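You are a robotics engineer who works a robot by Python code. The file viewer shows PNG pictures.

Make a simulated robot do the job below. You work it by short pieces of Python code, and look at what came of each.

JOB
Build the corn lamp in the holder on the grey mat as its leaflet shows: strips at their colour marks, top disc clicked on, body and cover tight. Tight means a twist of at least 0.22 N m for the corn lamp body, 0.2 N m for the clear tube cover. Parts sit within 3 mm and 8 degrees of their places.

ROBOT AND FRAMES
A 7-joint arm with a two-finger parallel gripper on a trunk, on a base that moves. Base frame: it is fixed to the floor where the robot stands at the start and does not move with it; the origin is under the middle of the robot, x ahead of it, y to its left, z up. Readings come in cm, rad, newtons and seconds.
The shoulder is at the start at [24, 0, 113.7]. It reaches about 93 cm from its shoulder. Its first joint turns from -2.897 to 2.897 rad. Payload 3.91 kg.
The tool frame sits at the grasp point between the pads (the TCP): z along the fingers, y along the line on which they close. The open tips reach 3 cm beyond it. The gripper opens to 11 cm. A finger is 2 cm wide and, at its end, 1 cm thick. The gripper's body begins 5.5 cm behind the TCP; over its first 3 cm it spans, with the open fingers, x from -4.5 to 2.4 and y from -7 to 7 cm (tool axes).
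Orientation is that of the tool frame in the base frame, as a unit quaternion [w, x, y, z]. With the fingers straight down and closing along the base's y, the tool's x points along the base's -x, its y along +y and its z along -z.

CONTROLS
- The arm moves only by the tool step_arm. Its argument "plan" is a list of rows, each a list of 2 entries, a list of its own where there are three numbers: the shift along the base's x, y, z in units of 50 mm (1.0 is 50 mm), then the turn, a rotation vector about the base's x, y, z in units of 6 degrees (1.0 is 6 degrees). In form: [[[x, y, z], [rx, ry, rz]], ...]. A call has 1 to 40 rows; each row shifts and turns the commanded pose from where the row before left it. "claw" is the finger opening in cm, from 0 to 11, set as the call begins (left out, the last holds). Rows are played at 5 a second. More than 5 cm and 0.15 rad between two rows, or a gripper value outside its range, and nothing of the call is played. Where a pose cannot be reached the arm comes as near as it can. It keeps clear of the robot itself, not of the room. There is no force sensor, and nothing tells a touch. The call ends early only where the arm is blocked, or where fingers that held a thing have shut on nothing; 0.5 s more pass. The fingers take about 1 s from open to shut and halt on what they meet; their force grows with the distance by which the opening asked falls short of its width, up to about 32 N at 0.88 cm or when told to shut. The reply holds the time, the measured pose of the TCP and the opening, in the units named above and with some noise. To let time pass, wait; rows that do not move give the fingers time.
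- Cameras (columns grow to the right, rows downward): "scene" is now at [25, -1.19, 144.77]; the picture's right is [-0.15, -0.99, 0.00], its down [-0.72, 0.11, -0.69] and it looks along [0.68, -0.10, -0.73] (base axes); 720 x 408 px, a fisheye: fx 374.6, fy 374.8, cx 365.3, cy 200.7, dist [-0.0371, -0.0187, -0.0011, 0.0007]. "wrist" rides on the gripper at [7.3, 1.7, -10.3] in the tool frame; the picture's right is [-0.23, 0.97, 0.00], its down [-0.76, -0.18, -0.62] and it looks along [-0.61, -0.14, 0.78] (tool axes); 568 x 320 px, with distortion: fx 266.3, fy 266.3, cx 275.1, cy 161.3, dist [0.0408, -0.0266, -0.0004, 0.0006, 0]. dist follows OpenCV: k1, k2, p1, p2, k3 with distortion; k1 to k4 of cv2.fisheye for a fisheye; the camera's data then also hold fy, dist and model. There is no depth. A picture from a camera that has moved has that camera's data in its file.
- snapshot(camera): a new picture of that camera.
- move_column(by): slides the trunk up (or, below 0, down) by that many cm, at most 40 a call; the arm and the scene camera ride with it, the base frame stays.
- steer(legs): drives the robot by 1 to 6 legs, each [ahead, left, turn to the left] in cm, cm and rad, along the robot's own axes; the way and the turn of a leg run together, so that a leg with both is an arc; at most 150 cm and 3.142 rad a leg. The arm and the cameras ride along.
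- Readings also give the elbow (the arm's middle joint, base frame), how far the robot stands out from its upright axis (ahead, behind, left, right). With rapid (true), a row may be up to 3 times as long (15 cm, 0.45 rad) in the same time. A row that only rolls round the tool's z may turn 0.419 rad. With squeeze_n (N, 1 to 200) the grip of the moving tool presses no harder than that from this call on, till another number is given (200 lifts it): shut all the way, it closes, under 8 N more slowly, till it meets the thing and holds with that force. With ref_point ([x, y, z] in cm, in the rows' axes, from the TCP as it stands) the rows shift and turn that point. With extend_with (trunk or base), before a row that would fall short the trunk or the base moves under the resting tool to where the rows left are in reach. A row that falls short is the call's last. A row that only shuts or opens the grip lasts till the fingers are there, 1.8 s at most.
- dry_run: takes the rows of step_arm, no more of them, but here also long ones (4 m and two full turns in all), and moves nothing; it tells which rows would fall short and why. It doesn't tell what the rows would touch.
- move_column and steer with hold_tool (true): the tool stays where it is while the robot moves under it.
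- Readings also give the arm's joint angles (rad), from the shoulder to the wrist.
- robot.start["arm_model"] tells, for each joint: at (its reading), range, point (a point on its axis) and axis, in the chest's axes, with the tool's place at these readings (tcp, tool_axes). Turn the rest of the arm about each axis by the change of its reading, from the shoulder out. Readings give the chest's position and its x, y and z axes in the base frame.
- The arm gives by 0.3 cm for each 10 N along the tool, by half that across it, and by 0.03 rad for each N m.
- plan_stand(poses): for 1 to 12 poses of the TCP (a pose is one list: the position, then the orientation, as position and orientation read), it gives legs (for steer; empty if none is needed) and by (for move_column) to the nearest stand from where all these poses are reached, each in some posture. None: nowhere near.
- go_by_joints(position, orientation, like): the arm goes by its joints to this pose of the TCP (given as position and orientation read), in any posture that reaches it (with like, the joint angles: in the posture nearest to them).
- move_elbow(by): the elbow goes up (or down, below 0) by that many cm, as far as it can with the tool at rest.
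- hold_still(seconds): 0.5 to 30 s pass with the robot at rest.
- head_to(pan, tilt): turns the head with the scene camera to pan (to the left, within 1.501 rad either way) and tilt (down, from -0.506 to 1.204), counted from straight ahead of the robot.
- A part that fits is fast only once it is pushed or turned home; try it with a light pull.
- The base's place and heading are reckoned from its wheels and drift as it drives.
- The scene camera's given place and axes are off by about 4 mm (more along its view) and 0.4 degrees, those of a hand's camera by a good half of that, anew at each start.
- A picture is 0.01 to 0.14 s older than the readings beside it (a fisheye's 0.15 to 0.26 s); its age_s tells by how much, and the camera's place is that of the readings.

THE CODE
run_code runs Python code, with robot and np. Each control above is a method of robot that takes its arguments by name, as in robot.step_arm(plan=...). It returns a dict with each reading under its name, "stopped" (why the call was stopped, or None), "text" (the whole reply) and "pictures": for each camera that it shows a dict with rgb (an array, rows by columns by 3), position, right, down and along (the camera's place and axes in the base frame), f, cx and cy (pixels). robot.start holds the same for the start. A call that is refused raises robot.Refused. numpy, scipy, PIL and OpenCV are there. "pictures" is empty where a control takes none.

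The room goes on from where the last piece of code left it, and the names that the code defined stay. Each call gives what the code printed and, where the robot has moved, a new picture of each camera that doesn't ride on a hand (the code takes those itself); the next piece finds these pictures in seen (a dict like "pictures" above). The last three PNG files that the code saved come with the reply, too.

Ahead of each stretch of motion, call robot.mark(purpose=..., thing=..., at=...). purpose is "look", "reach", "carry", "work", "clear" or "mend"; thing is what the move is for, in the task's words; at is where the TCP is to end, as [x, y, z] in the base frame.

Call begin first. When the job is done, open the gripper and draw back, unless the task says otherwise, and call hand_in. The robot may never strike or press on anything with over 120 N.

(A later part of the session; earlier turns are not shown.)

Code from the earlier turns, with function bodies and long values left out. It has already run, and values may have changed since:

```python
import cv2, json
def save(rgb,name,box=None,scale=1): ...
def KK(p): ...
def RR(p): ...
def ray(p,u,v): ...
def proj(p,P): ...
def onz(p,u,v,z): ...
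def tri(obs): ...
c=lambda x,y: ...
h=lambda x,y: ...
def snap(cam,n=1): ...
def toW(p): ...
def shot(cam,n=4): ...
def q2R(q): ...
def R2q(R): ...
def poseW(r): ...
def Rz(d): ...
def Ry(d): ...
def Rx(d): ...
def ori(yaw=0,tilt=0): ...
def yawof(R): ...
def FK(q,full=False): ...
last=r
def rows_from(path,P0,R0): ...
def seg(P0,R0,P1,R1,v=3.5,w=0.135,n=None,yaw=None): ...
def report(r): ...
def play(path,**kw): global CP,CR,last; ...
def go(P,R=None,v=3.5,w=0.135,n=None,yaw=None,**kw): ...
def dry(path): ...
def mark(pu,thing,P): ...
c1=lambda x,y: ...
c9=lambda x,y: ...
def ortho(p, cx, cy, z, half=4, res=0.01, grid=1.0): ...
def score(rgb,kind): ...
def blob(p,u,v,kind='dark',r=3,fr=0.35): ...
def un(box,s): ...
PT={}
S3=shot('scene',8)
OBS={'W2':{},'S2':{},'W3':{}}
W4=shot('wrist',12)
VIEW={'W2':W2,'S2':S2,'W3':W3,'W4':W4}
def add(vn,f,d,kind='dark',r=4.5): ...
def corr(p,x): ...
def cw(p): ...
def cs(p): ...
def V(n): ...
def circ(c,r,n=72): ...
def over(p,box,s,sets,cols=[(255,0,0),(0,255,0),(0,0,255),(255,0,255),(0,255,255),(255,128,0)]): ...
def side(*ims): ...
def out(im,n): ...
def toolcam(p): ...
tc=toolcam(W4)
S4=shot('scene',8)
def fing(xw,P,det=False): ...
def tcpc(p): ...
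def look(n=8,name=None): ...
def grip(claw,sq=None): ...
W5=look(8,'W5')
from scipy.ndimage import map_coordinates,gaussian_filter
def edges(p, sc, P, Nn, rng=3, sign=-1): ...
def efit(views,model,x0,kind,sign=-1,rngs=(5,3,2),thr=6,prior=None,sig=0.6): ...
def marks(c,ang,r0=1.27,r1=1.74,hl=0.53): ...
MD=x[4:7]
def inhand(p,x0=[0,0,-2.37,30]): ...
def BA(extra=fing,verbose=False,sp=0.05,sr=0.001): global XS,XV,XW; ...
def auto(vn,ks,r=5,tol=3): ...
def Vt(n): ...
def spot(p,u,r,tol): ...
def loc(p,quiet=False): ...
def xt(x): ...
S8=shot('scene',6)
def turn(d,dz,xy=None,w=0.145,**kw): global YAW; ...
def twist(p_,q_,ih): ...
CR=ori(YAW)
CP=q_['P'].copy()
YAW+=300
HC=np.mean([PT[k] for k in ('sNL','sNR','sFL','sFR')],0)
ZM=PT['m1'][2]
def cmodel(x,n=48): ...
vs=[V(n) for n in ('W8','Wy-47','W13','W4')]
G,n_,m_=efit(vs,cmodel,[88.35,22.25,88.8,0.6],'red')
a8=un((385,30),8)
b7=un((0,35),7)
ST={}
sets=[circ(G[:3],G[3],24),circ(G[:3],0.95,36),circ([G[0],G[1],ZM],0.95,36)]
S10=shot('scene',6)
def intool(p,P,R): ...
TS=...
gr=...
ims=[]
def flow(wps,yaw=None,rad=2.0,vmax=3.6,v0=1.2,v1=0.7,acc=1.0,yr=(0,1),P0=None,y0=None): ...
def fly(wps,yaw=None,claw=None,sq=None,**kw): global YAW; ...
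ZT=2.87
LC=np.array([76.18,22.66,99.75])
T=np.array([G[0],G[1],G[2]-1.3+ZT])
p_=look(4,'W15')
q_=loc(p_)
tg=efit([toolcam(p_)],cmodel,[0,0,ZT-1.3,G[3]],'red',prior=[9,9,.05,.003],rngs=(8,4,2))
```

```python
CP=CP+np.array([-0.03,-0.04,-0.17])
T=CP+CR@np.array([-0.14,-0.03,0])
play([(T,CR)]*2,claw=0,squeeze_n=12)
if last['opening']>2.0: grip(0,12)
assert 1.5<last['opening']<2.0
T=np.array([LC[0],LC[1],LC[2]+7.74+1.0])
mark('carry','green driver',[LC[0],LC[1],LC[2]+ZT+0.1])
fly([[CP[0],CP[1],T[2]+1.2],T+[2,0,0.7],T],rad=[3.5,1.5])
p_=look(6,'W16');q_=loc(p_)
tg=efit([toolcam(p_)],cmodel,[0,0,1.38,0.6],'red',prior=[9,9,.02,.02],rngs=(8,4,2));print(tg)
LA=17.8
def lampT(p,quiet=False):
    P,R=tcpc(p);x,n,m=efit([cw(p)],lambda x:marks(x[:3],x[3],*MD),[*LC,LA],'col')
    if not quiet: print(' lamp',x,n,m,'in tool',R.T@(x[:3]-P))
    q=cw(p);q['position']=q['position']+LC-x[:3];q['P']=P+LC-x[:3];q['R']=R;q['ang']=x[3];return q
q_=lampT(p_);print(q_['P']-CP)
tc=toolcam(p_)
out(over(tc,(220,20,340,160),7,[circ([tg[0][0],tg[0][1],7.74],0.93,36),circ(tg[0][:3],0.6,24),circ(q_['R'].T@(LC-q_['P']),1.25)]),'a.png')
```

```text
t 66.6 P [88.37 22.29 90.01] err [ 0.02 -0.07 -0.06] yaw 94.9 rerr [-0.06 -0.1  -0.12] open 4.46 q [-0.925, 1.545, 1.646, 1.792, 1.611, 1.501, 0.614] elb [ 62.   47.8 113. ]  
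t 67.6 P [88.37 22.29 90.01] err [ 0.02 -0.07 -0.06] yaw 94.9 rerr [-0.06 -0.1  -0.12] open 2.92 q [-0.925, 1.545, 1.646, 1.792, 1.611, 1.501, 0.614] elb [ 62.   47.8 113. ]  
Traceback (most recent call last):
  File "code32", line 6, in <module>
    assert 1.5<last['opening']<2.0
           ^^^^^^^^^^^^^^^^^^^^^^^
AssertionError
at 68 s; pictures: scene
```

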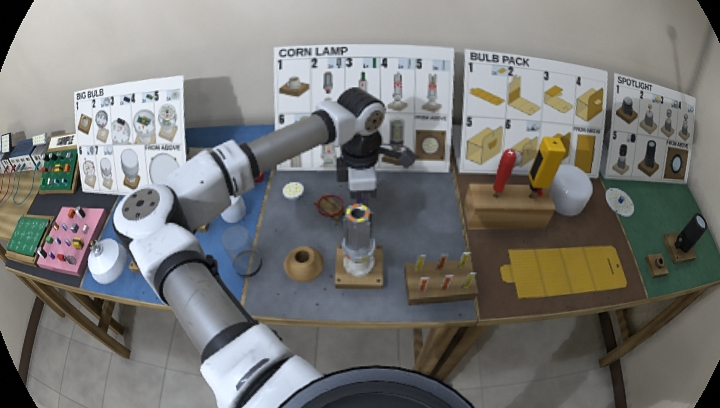

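```python
print(last['text'])
p_=look(3);save(p_['rgb'],'a.png',None,2)
```

```text
t: 67.6
position: [90.34, -11.99, 90.01]
orientation: [0.0, -0.596, 0.803, -0.001]
opening: 2.92
joint angles: [-0.925, 1.545, 1.646, 1.792, 1.611, 1.501, 0.614]
elbow: [75.3, 21.49, 113.02]
joints allow a turn about the tool's z of: [2.269, -3.665]
trunk travel left (down, up): [-65.6, 2.6]
robot x, y, heading: [20.74, 14.2, -0.377]
stands out: [80.1, 34.0, 34.0, 34.0]
chest position: [33.59, 9.04, 114.17]
chest axes: [[0.9289, -0.3702, 0.0], [0.3702, 0.9289, 0.0], [0.0, 0.0, 1.0]]
head pan, tilt: [0.002, 0.85]
 cam-TCP [88.45 22.32 90.02] err [ 0.1  -0.03 -0.05] rerr [-0.13 -0.03  0.01]
at 68 s; pictures: a.png
```

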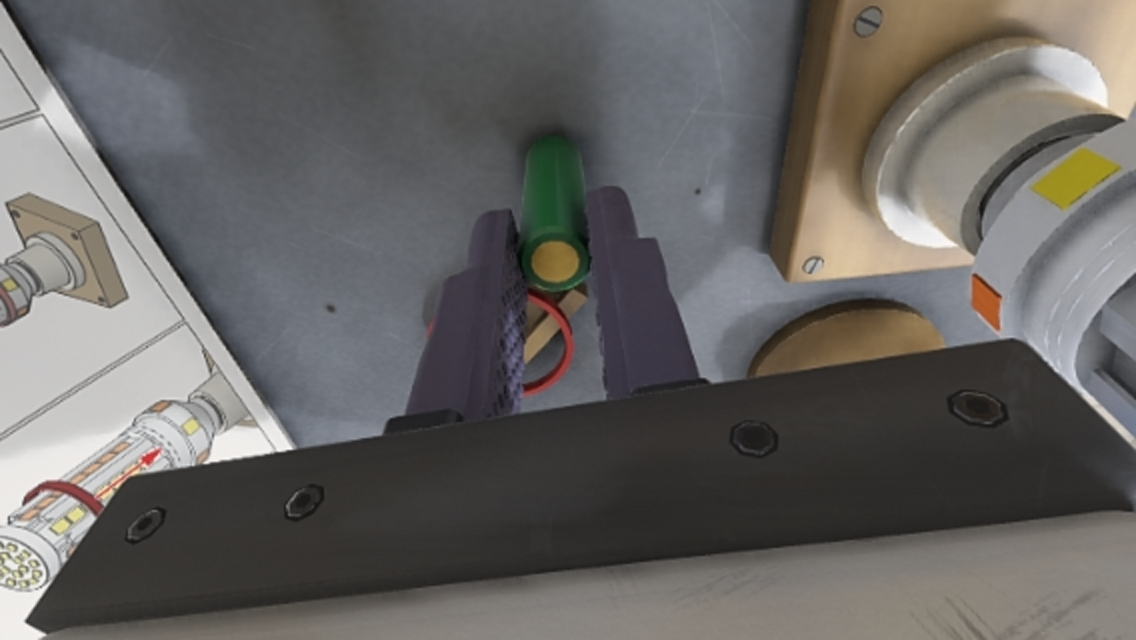

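```python
play([(CP,CR)])
assert 1.5<last['opening']<2.0
T=np.array([LC[0],LC[1],LC[2]+7.74+1.0])
mark('carry','green driver',[LC[0],LC[1],LC[2]+ZT+0.1])
fly([[CP[0],CP[1],T[2]+1.2],T+[2,0,0.7],T],rad=[3.5,1.5])
p_=look(6,'W16');q_=loc(p_)
tg=efit([toolcam(p_)],cmodel,[0,0,1.38,0.6],'red',prior=[9,9,.02,.02],rngs=(8,4,2));print(tg)
LA=17.8
def lampT(p,quiet=False):
    P,R=tcpc(p);x,n,m=efit([cw(p)],lambda x:marks(x[:3],x[3],*MD),[*LC,LA],'col')
    if not quiet: print(' lamp',x,n,m,'in tool',R.T@(x[:3]-P))
    q=cw(p);q['position']=q['position']+LC-x[:3];q['P']=P+LC-x[:3];q['R']=R;q['ang']=x[3];return q
q_=lampT(p_);print(q_['P']-CP)
tc=toolcam(p_)
out(over(tc,(220,20,340,160),7,[circ([tg[0][0],tg[0][1],7.74],0.93,36),circ(tg[0][:3],0.6,24),circ(q_['R'].T@(LC-q_['P']),1.25)]),'a.png')
```

```text
t 69.0 P [88.37 22.29 90.01] err [ 0.02 -0.07 -0.06] yaw 94.9 rerr [-0.06 -0.1  -0.12] open 1.78 q [-0.925, 1.545, 1.646, 1.792, 1.611, 1.501, 0.614] elb [ 62.   47.8 113. ]  
t 72.0 P [ 76.    22.67 108.39] err [-0.18  0.01 -0.1 ] yaw 94.9 rerr [-0.06 -0.1  -0.12] open 1.78 q [-1.166, 1.82, 1.281, 2.135, 1.203, 1.672, 0.459] elb [ 54.5  51.3 123.8]  
 cam-TCP [ 76.14  22.58 108.6 ] err [-0.04 -0.08  0.11] rerr [-0.11 -0.01 -0.07]
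 loc ['m2', 'm3', 'm4', 'm6', 'm9', 'm10'] res 0.08 TCP [ 76.13  22.62 108.56] err [-0.05 -0.04  0.07] rerr [-0.1   0.   -0.04]
(array([0.056, 0.005, 1.38 , 0.603]), 52, 0.03)
 lamp [76.169 22.602 99.886 17.881] 84 0.1 in tool [-0.035 -0.035  8.71 ]
[-0.032 -0.021 -0.03 ]
at 72 s; pictures: scene, a.png
```

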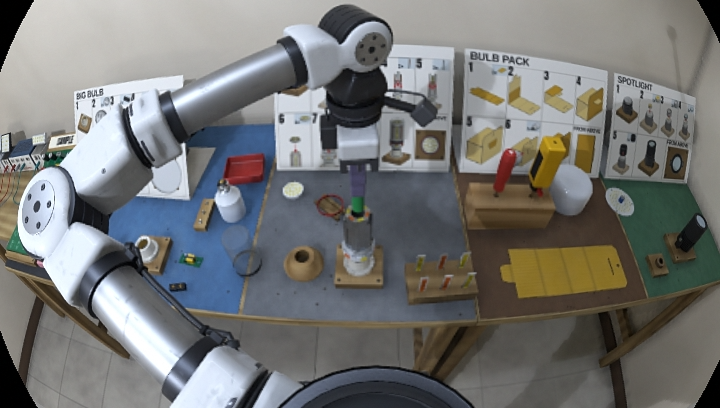

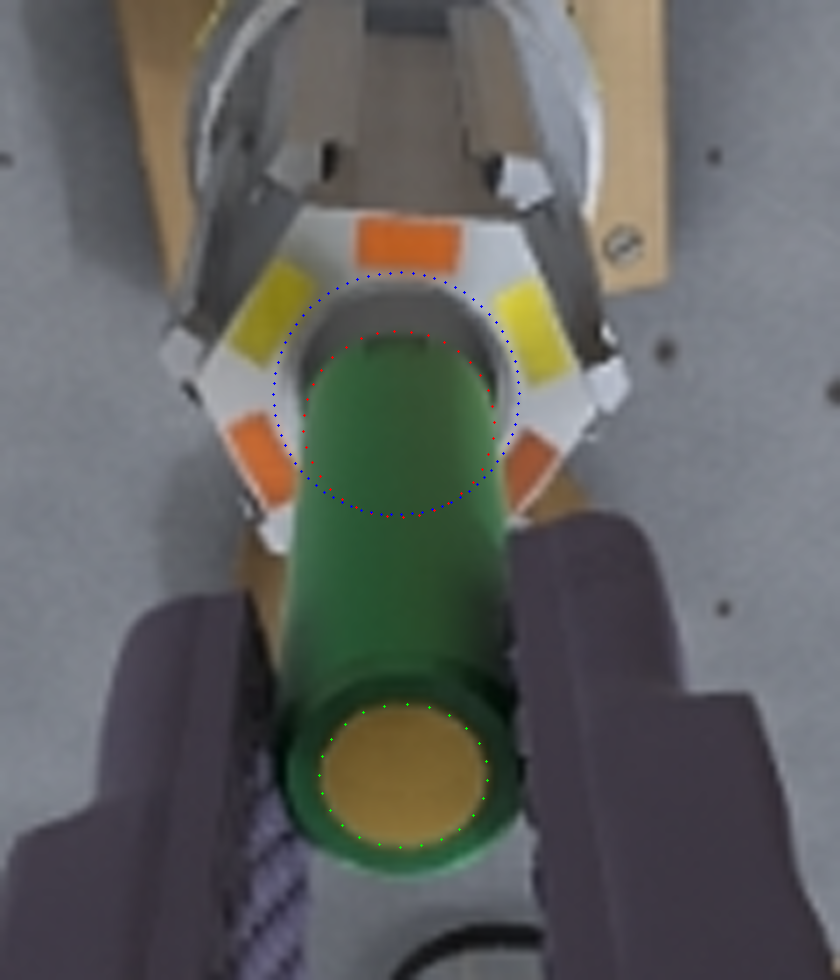

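```python
d=CR@np.array([-0.06,-0.035,0])
T=CP+d;T[2]=LC[2]+ZT+0.18
fly([CP+d+[0,0,-0.8],T],v0=0.8,vmax=1.3,v1=0.6,rad=0.2)
p_=look(3);q_=lampT(p_);tg=efit([toolcam(p_)],cmodel,[0,0,1.38,0.6],'red',prior=[9,9,9,.001],rngs=(8,4,2));print(tg,q_['P']-CP)
if abs(q_['P'][2]-CP[2])<0.2:
    mark('clear','green driver',CP)
    grip(3.0,200)
    p_=look(6,'W17');q_=lampT(p_)
save(p_['rgb'],'a.png',(200,20,360,180),6)
```

```text
t 73.5 P [ 75.92  22.61 102.85] err [-0.29 -0.12  0.05] yaw 94.9 rerr [ 0.1  -0.06 -0.12] open 1.78 q [-1.169, 1.758, 1.401, 2.19, 1.319, 1.597, 0.443] elb [ 54.9  52.  121.6]  
 cam-TCP [ 76.17  22.56 103.  ] err [-0.04 -0.16  0.2 ] rerr [-0.01  0.   -0.04]
 lamp [76.199 22.601 99.799 18.202] 39 0.14 in tool [-0.037 -0.034  3.2  ]
(array([0.077, 0.009, 1.349, 0.6  ]), 52, 0.09) [-0.06  -0.102  0.15 ]
t 74.5 P [ 75.92  22.59 102.85] err [-0.29 -0.13  0.05] yaw 94.9 rerr [ 0.1  -0.06 -0.12] open 3.01 q [-1.169, 1.758, 1.401, 2.19, 1.319, 1.597, 0.442] elb [ 54.9  52.  121.6]  
 cam-TCP [ 76.16  22.54 103.01] err [-0.05 -0.18  0.21] rerr [-0.01 -0.01 -0.04]
 lamp [76.187 22.543 99.949 18.184] 97 0.1 in tool [ 0.003 -0.03   3.06 ]
at 75 s; pictures: scene, a.png
```

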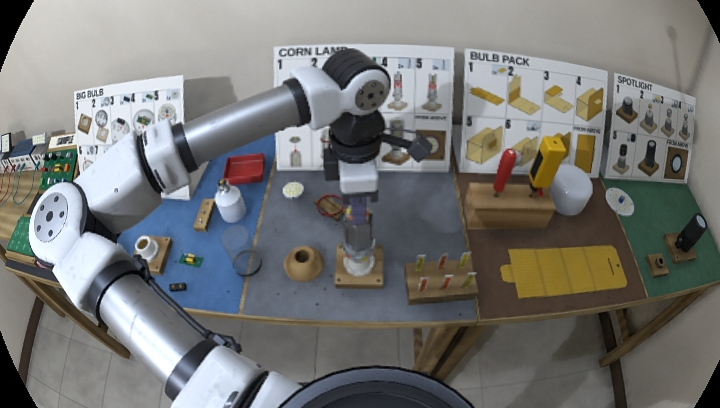

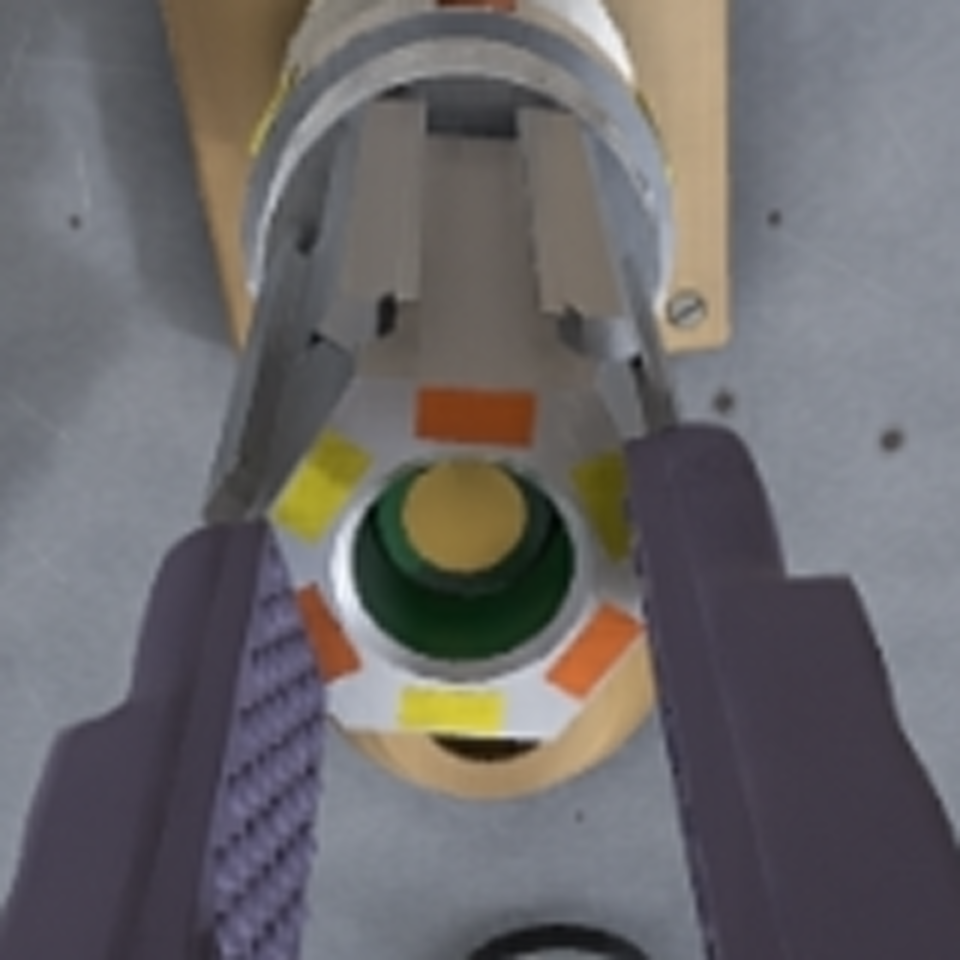

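```python
print('driver top',efit([q_],cmodel,[LC[0],LC[1],LC[2]-1.1,0.603],'red',prior=[.05,.05,9,.001],rngs=(6,4,2)))
def inlamp(p,x0=None):
    # view in the frame of the marks, camera side face at angle ~0
    tc=toolcam(p);x=efit([tc],lambda x:marks(x[:3],x[3],*MD),x0,'col')[0]
    return intool(tc,x[:3],Rz(x[3])@np.diag([1.,-1,-1]))
LV={'W5':inlamp(W5,[.1,0,-2.2,30]),'W13':inlamp(VIEW['W13'],[0,0,-2.58,30]),'W11':inlamp(VIEW['W11'],[0,0,-2.46,30]),'W4':inlamp(W4,[0,-.1,4.2,30]),'W17':inlamp(VIEW['W17'],[0,0,3.06,17]),'W16':inlamp(VIEW['W16'],[0,0,8.7,17])}
for k,v in LV.items(): print(k,v['position'])
for nm,z in (('a.png',-1.0),):
    ims=[ortho(v,1.9,0,z,1.6,0.0065,0.5) for v in LV.values()]
    out(np.vstack([side(*ims[:3]),side(*ims[3:])]),nm)
ims=[ortho(v,1.5,0,0,1.6,0.0065,0.5) for v in LV.values()]
out(np.vstack([side(*ims[:3]),side(*ims[3:])]),'b.png')
```

```text
driver top (array([76.17 , 22.791, 98.385,  0.603]), 45, 0.1)
W5 [6.723 2.174 7.746]
W13 [6.789 2.223 7.342]
W11 [6.749 2.193 7.461]
W4 [ 6.867  2.226 14.148]
W17 [ 7.182  0.598 13.012]
W16 [ 7.213  0.64  18.654]
at 75 s; pictures: a.png, b.png
```

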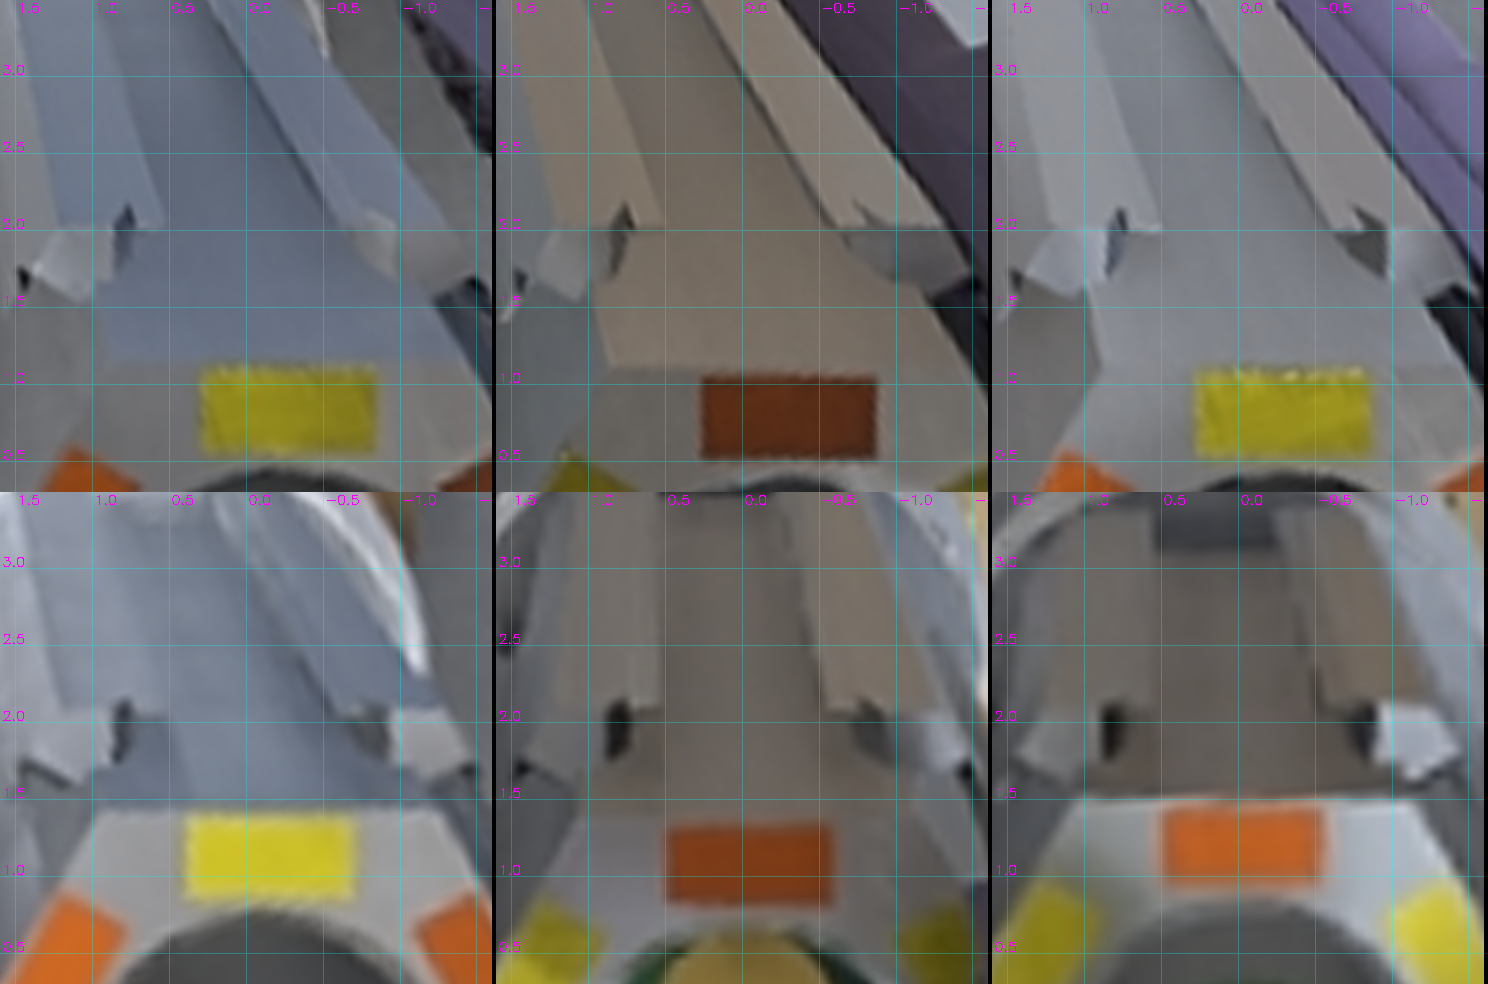

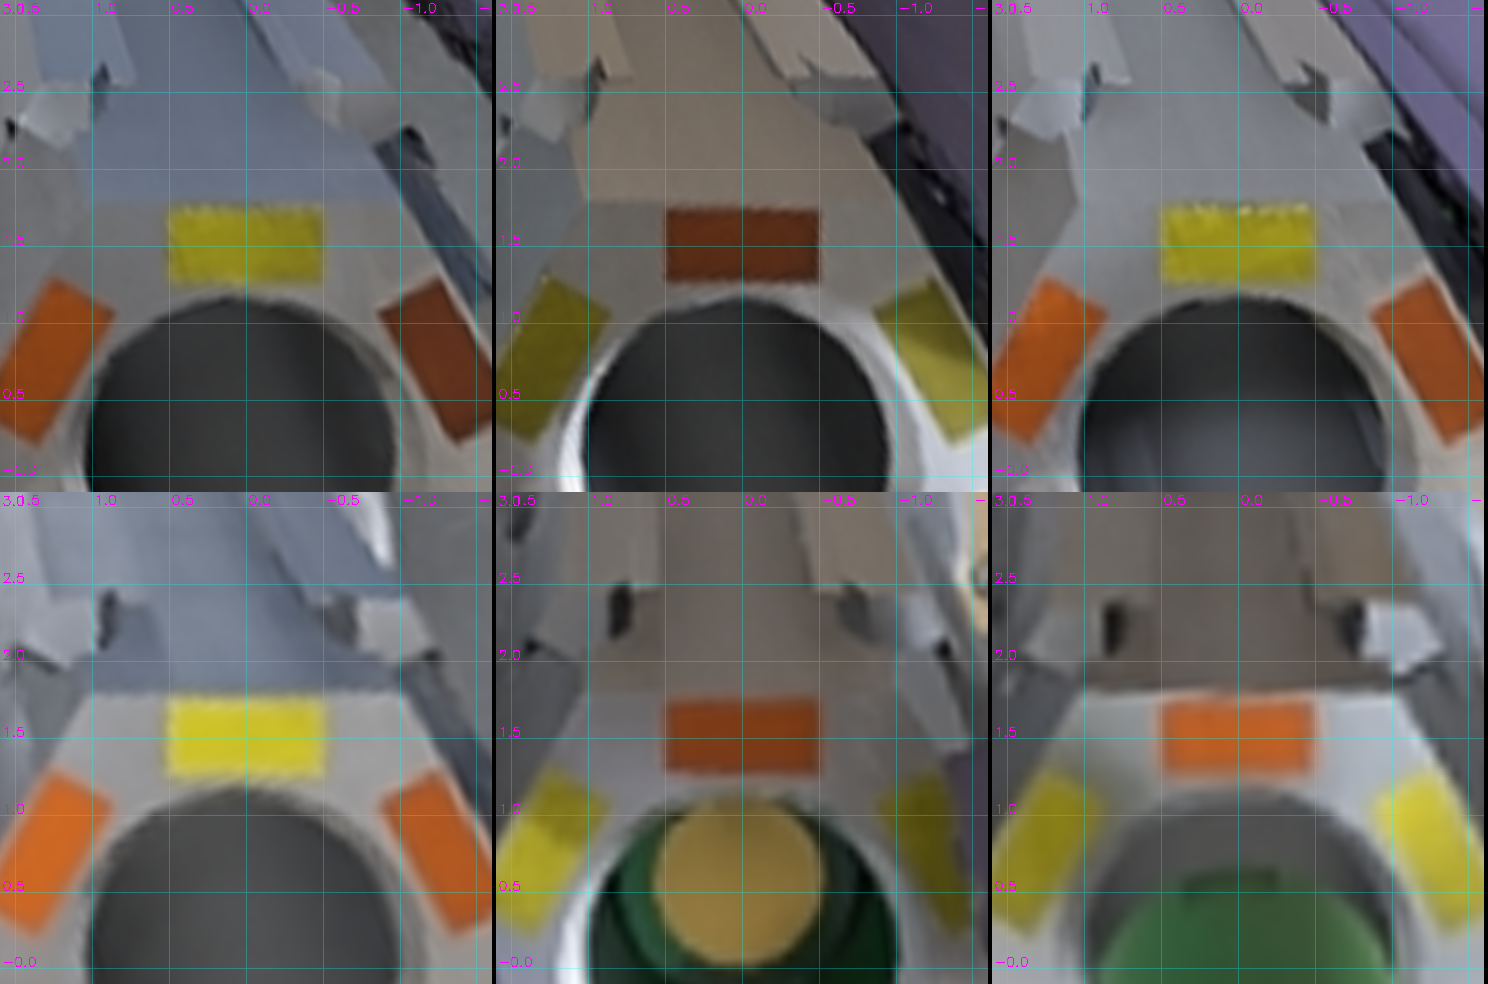

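```python
ST['FR']=np.array([74.45,3.21,90.37]);ST['NR']=np.array([70.06,2.97,90.37])
LA=18.0
def to_strip(k,name):
    T=np.array([ST[k][0]+0.02,ST[k][1]+0.03,90.37-1.05+ZT])
    mark('reach',name,T)
    fly([[CP[0],CP[1],104.6],[T[0],T[1],101.5],T],yaw=93.2,yr=(0.05,0.7),rad=[1.2,4],claw=1.8,sq=200)
    p=look(6);q=loc(p);return p,q
def stripbox(x0,y0,z0,th=0,ph=0,Ls=7.2,w=0.7,t=0.08,n=14):
    P=[]
    for s in np.linspace(0,Ls,n):
        for a,b in((w,t),(w,-t),(-w,t)): P.append([x0+a+s*th,y0+b+s*ph,z0+s-a*th])
    for a in np.linspace(-w,w,6):
        for s in(0,Ls): P.append([x0+a+s*th,y0+t+s*ph,z0+s-a*th])
    return np.array(P)
p_,q_=to_strip('NL','orange strip');VIEW['W18']=p_
e=q_['R'].T@(ST['NL']-q_['P']);print(e)
out(side(over(toolcam(p_),(235,60,325,150),8,[]),over(toolcam(p_),(235,60,325,150),8,[stripbox(*e,Ls=5.37)])),'a.png');save(p_['rgb'],'b.png',None,2)
```

```text
t 77.0 P [69.52 11.35 92.28] err [-0.1  -0.04  0.09] yaw 93.2 rerr [-0.18 -0.29 -0.04] open 1.78 q [-0.892, 1.716, 1.677, 2.393, 1.553, 1.389, 0.021] elb [ 63.1  46.4 119. ]  
 cam-TCP [69.54 11.28 92.29] err [-0.08 -0.1   0.1 ] rerr [-0.14 -0.34  0.02]
 loc ['sFR', 'm10'] res 0.41 TCP [69.58 11.33 92.32] err [-0.04 -0.06  0.13] rerr [-0.15 -0.34  0.03]
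[-0.032 -0.012  1.941]
at 77 s; pictures: scene, a.png, b.png
```

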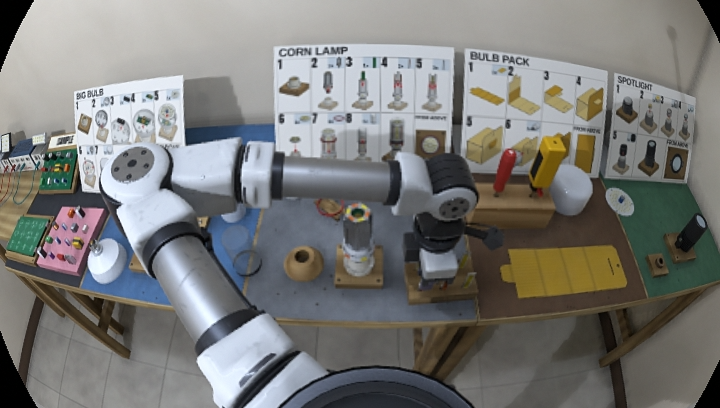

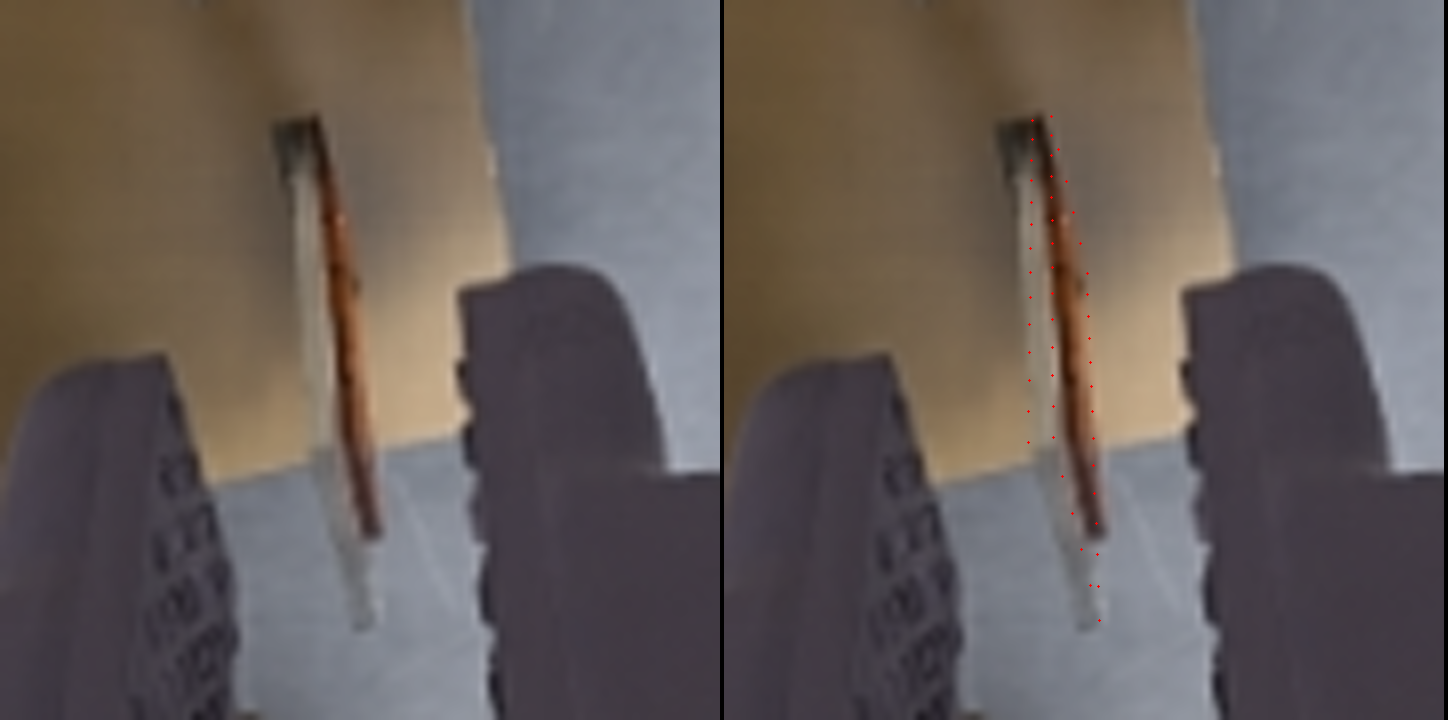

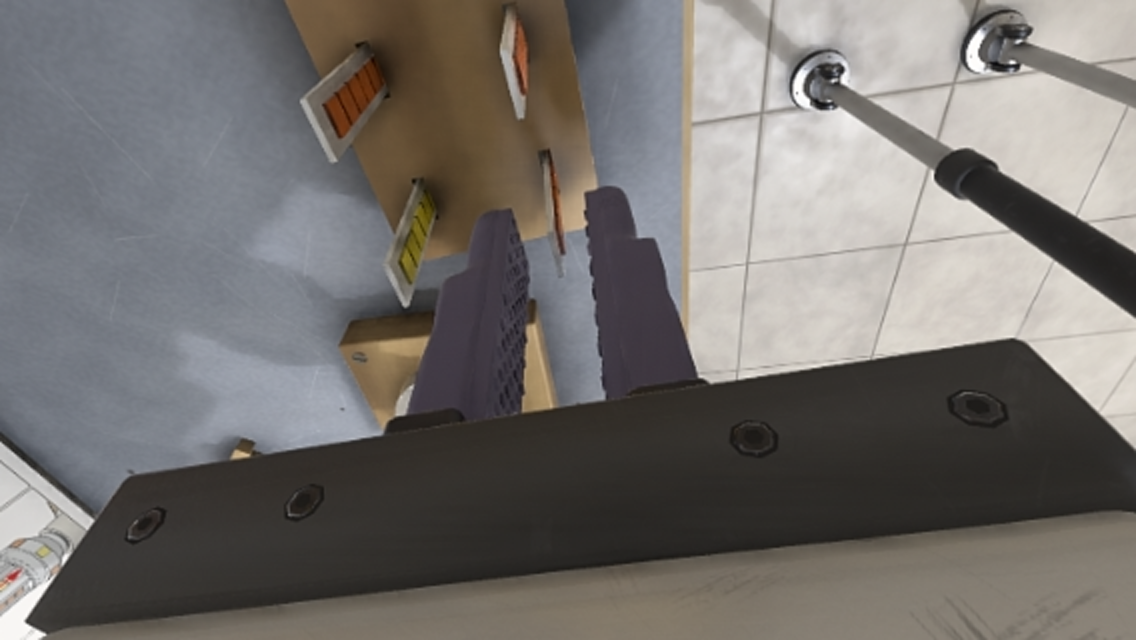

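```python
def pinch(d):
    T=CP+CR@np.array(d)
    play([(T,CR)]*5,claw=0,squeeze_n=14)
    if last['opening']>0.35: play([(CP,CR)]*2)
def er(a): return np.array([np.cos(np.radians(a)),np.sin(np.radians(a)),0])
def over_slot(a,name,zb=110.0,r0=2.0):
    T=LC+er(a)*r0+[0.03,0.04,0];T[2]=zb
    E=T.copy();E[2]=LC[2]+ZT+0.15
    mark('carry',name,E)
    u=(CP-T)*[1,1,0];u/=np.linalg.norm(u)
    fly([[CP[0],CP[1],T[2]+1.0],T+u*1.5+[0,0,0.5],T],yaw=a-90,rad=[6,1.2],yr=(0.27,0.97),v0=0.7)
pinch([-0.03,-0.06,0.1])
p0=look(4)
over_slot(LA+120,'orange strip')
p_=look(8,'W19');q_=lampT(p_);print(q_['P']-CP)
def slotpts(a):
    e=er(a);t=er(a+90);P=[]
    for s in np.linspace(-1.03,1.03,15): P.append(LC+e*1.8+t*s)
    for s in np.linspace(-.85,.85,11): P+= [LC+e*1.8+t*s-[0,0,.73],LC+e*2.17+t*s-[0,0,.73]]
    return np.array(P)
tl=lambda q,P:(P-q['P'])@q['R']
out(side(over(toolcam(p0),(235,50,315,150),6,[]),over(toolcam(p_),(225,35,305,135),9,[]),),'a.png')
out(over(toolcam(p_),(225,35,305,135),10,[stripbox(0,0,1.84),tl(q_,slotpts(LA+120))]),'b.png')
S11=shot('scene',8);out(side(over(cs(S11),(330,170,390,235),12,[]),over(cs(S11),(330,170,390,235),12,[stripbox(0,0,1.84)@q_['R'].T+q_['P'],marks(LC,LA)[0]])),'c.png')
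```

```text
t 78.5 P [69.6  11.43 92.1 ] err [-0.08  0.01  0.01] yaw 93.2 rerr [-0.06 -0.1  -0.04] open 0.14 q [-0.892, 1.714, 1.681, 2.388, 1.552, 1.389, 0.028] elb [ 62.9  46.4 118.7]  
 cam-TCP [69.61 11.41 92.15] err [-0.07 -0.    0.06] rerr [-0.1  -0.15  0.08]
t 81.5 P [ 74.62  24.05 109.87] err [-0.11  0.02 -0.13] yaw 48.0 rerr [ 0.    0.   -0.05] open 0.22 q [-1.216, 1.808, 1.222, 2.157, 1.176, 1.717, 1.292] elb [ 53.1  52.3 124.2]  
 cam-TCP [ 74.71  24.01 109.93] err [-0.01 -0.03 -0.07] rerr [-0.12  0.05 -0.  ]
 lamp [76.113 22.666 99.76  18.08 ] 104 0.08 in tool [ 0.035 -1.932 10.167]
[ 0.053 -0.037 -0.085]
at 81 s; pictures: scene, a.png, b.png, c.png
```

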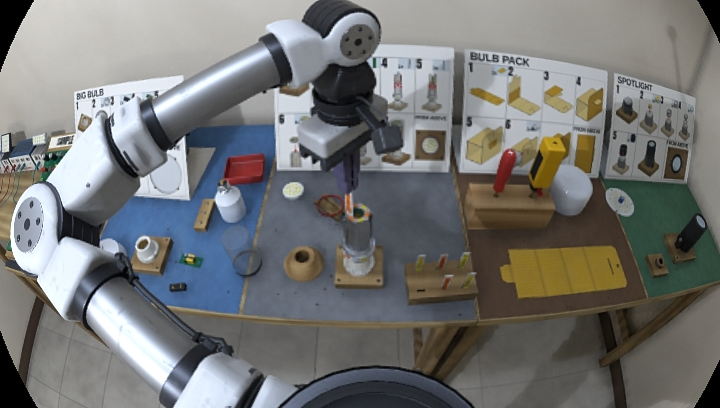

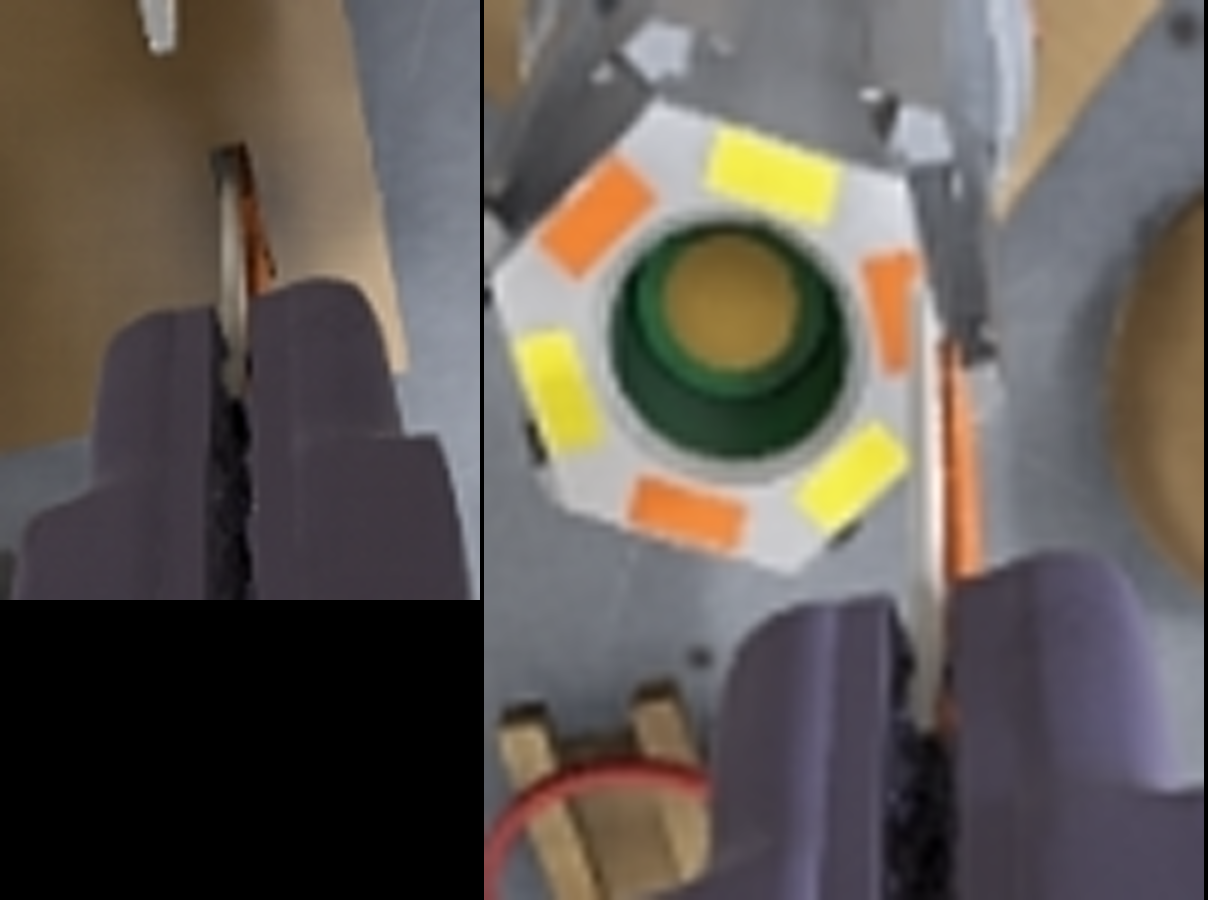

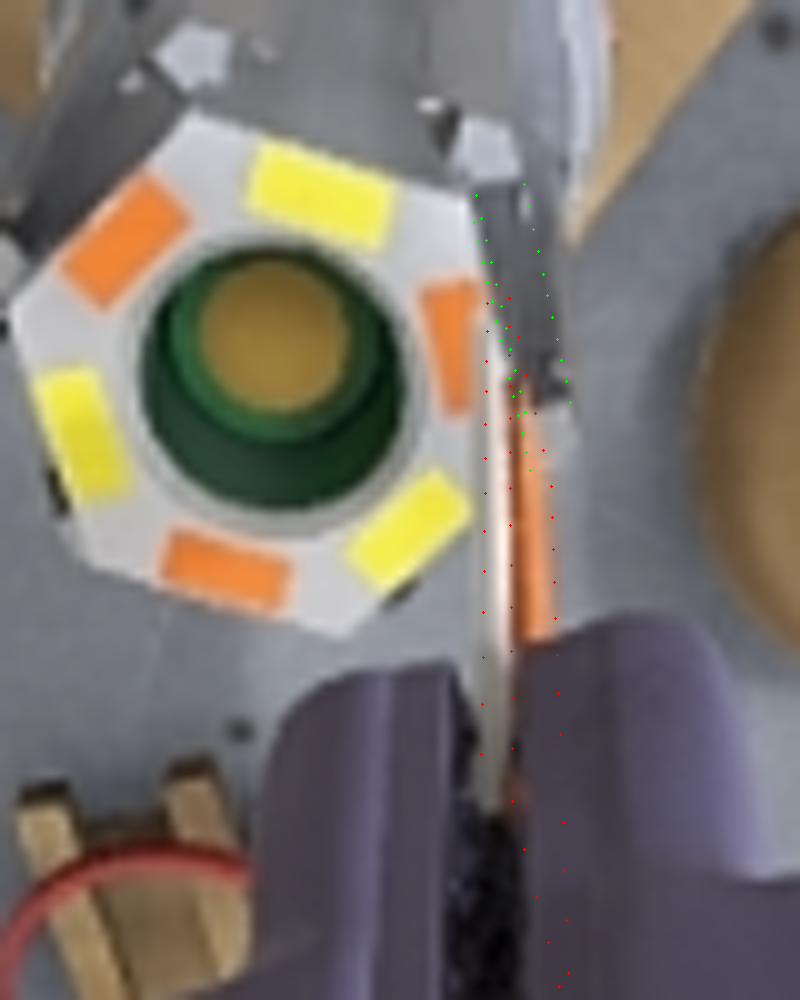

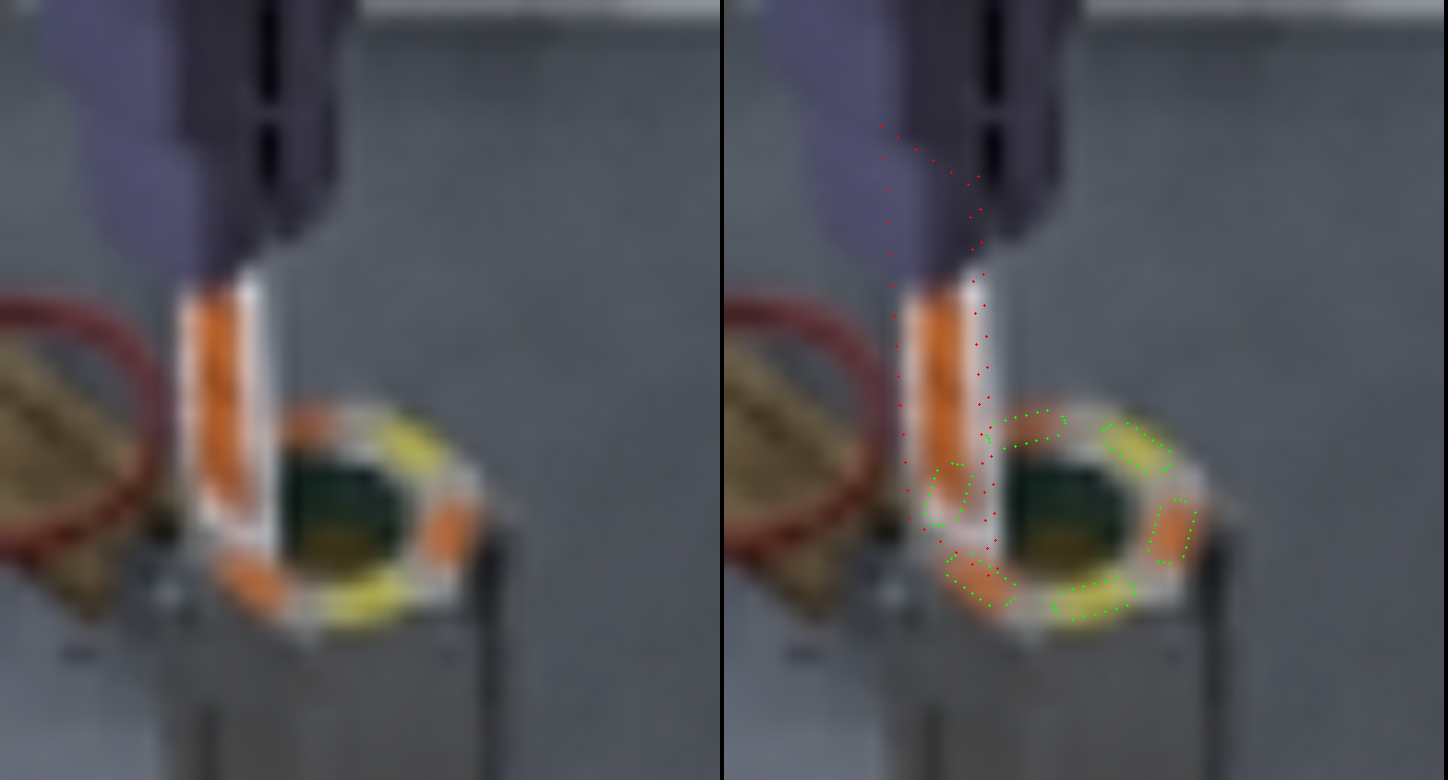

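```python
def rect(p,O,U,Vv,ur,vr,res=0.005,res2=None,gu=0.2,gv=1.0):
    res2=res2 or res
    us=np.arange(ur[0],ur[1],res);vs=np.arange(vr[0],vr[1],res2);A_,B_=np.meshgrid(us,vs)
    P=np.array(O,float)+A_.reshape(-1,1)*np.array(U,float)+B_.reshape(-1,1)*np.array(Vv,float)
    uv=proj(p,P).reshape(len(vs),len(us),2).astype(np.float32);im=cv2.remap(p['rgb'],uv[...,0],uv[...,1],cv2.INTER_CUBIC);ov=im.copy()
    for u in np.arange(np.ceil(ur[0]/gu)*gu,ur[1],gu): j=int((u-ur[0])/res);cv2.line(ov,(j,0),(j,len(vs)),(0,255,255),1)
    for v in np.arange(np.ceil(vr[0]/gv)*gv,vr[1],gv): i=int((v-vr[0])/res2);cv2.line(ov,(0,i),(len(us),i),(0,255,255),1)
    im=cv2.addWeighted(im,.7,ov,.3,0)
    for u in np.arange(np.ceil(ur[0]/gu)*gu,ur[1],gu): cv2.putText(im,'%.1f'%u,(int((u-ur[0])/res)+1,12),0,0.4,(255,0,255),1)
    for v in np.arange(np.ceil(vr[0]/gv)*gv,vr[1],gv): cv2.putText(im,'%.1f'%v,(1,int((v-vr[0])/res2)-2),0,0.4,(255,0,255),1)
    return im
def edgeview(p): return rect(toolcam(p),[0.7,0,0],[0,1,0],[0,0,1],(-.7,.9),(1.2,10.5),0.004,0.011)
def stripy(p):
    # y of the board/LED boundary seen in the plane x=0.7
    tc=toolcam(p);f=p['rgb'].astype(float);sc=gaussian_filter(f[...,2],0.5);ys=np.arange(-.3,.45,0.005);o=[]
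    for z in np.arange(3.6,7.3,0.3):
        uv=proj(tc,[[.7,y,z] for y in ys]);g=np.gradient(map_coordinates(sc,[uv[:,1],uv[:,0]],order=3));o.append((z,ys[g.argmin()]))
    o=np.array(o);k=np.polyfit(o[:,0],o[:,1],1);return np.polyval(k,[3,8.9]).round(3),np.std(o[:,1]-np.polyval(k,o[:,0])).round(3)
print(stripy(p_))
out(side(edgeview(VIEW['W18']),edgeview(p0),edgeview(p_)),'a.png')
```

```text
(array([0.083, 0.049]), np.float64(0.004))
at 81 s; pictures: a.png
```

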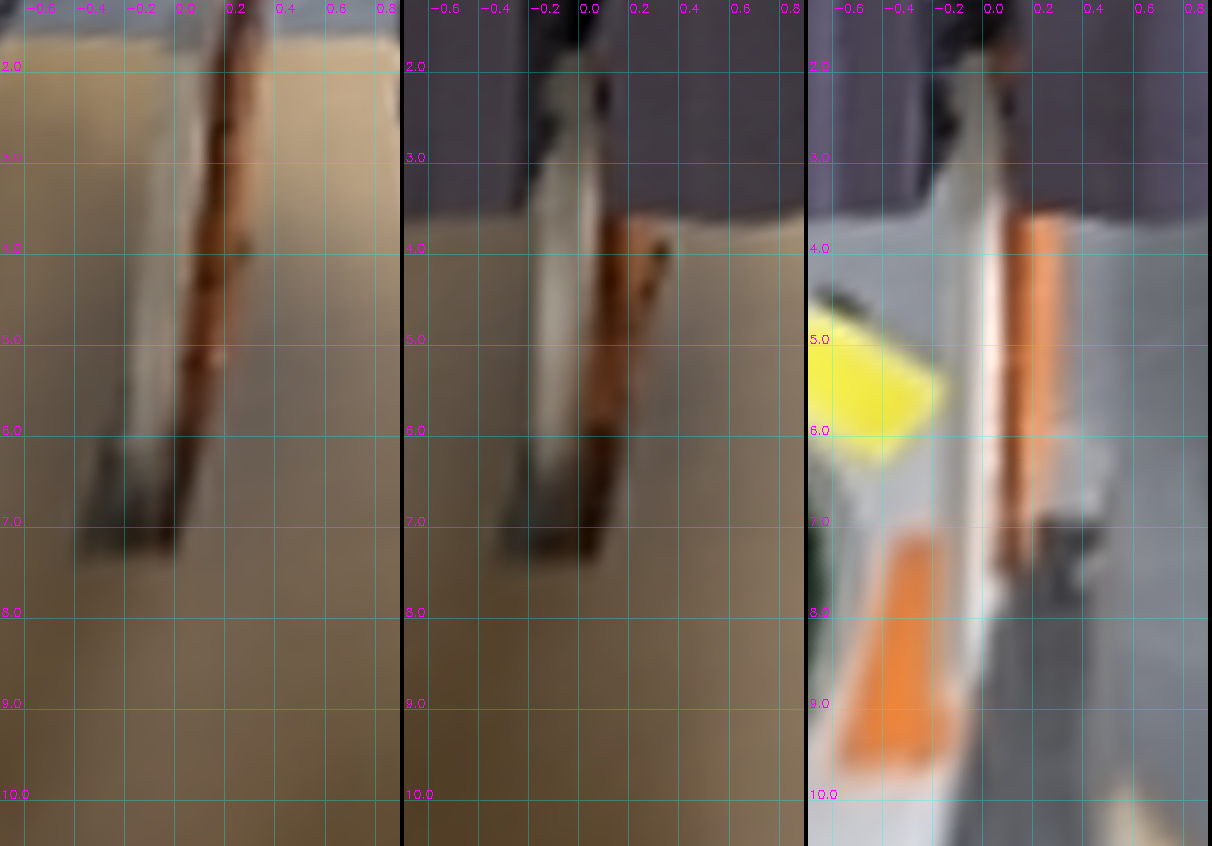

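```python
def rel(q,a,sx=0,sy=-0.105,sz=8.8):
    B=q['P']+q['R']@np.array([sx,sy,sz])-LC;T_=q['P']+q['R']@np.array([sx,-0.075,2.5])-LC
    r=np.array([B@er(a),B@er(a+90),B[2]]);print('  strip end radial,tang,z',r,'top',np.array([T_@er(a),T_@er(a+90)]));return r
a=LA+120;r_=rel(q_,a)
d=er(a)*(1.99-r_[0])-er(a+90)*r_[1]
play([(CP+d+[0,0,-0.5],CR),(CP+d+[0,0,-1.1],CR),(CP+d+[0,0,-r_[2]-0.35],CR)])
p_=look(6);q_=lampT(p_);sy=stripy(p_);print(sy);r_=rel(q_,a,sy=sy[0][1]-0.155)
out(side(over(toolcam(p_),(225,35,305,135),9,[]),edgeview(p_)),'a.png')
```

```text
strip end radial,tang,z [ 1.828 -0.038  1.365] top [ 1.863 -0.052]
t 82.5 P [ 74.49  24.22 108.05] err [-0.09  0.1  -0.23] yaw 48.1 rerr [0.   0.   0.06] open 0.22 q [-1.223, 1.784, 1.257, 2.183, 1.213, 1.695, 1.286] elb [ 52.8  52.5 122.7]  
 cam-TCP [ 74.62  24.16 108.19] err [ 0.04  0.05 -0.09] rerr [-0.16  0.07  0.05]
 lamp [76.133 22.701 99.807 18.153] 108 0.09 in tool [ 0.051 -2.097  8.385]
(array([0.081, 0.056]), np.float64(0.003))
  strip end radial,tang,z [ 1.997 -0.049 -0.417] top [ 2.028 -0.067]
at 83 s; pictures: scene, a.png
```

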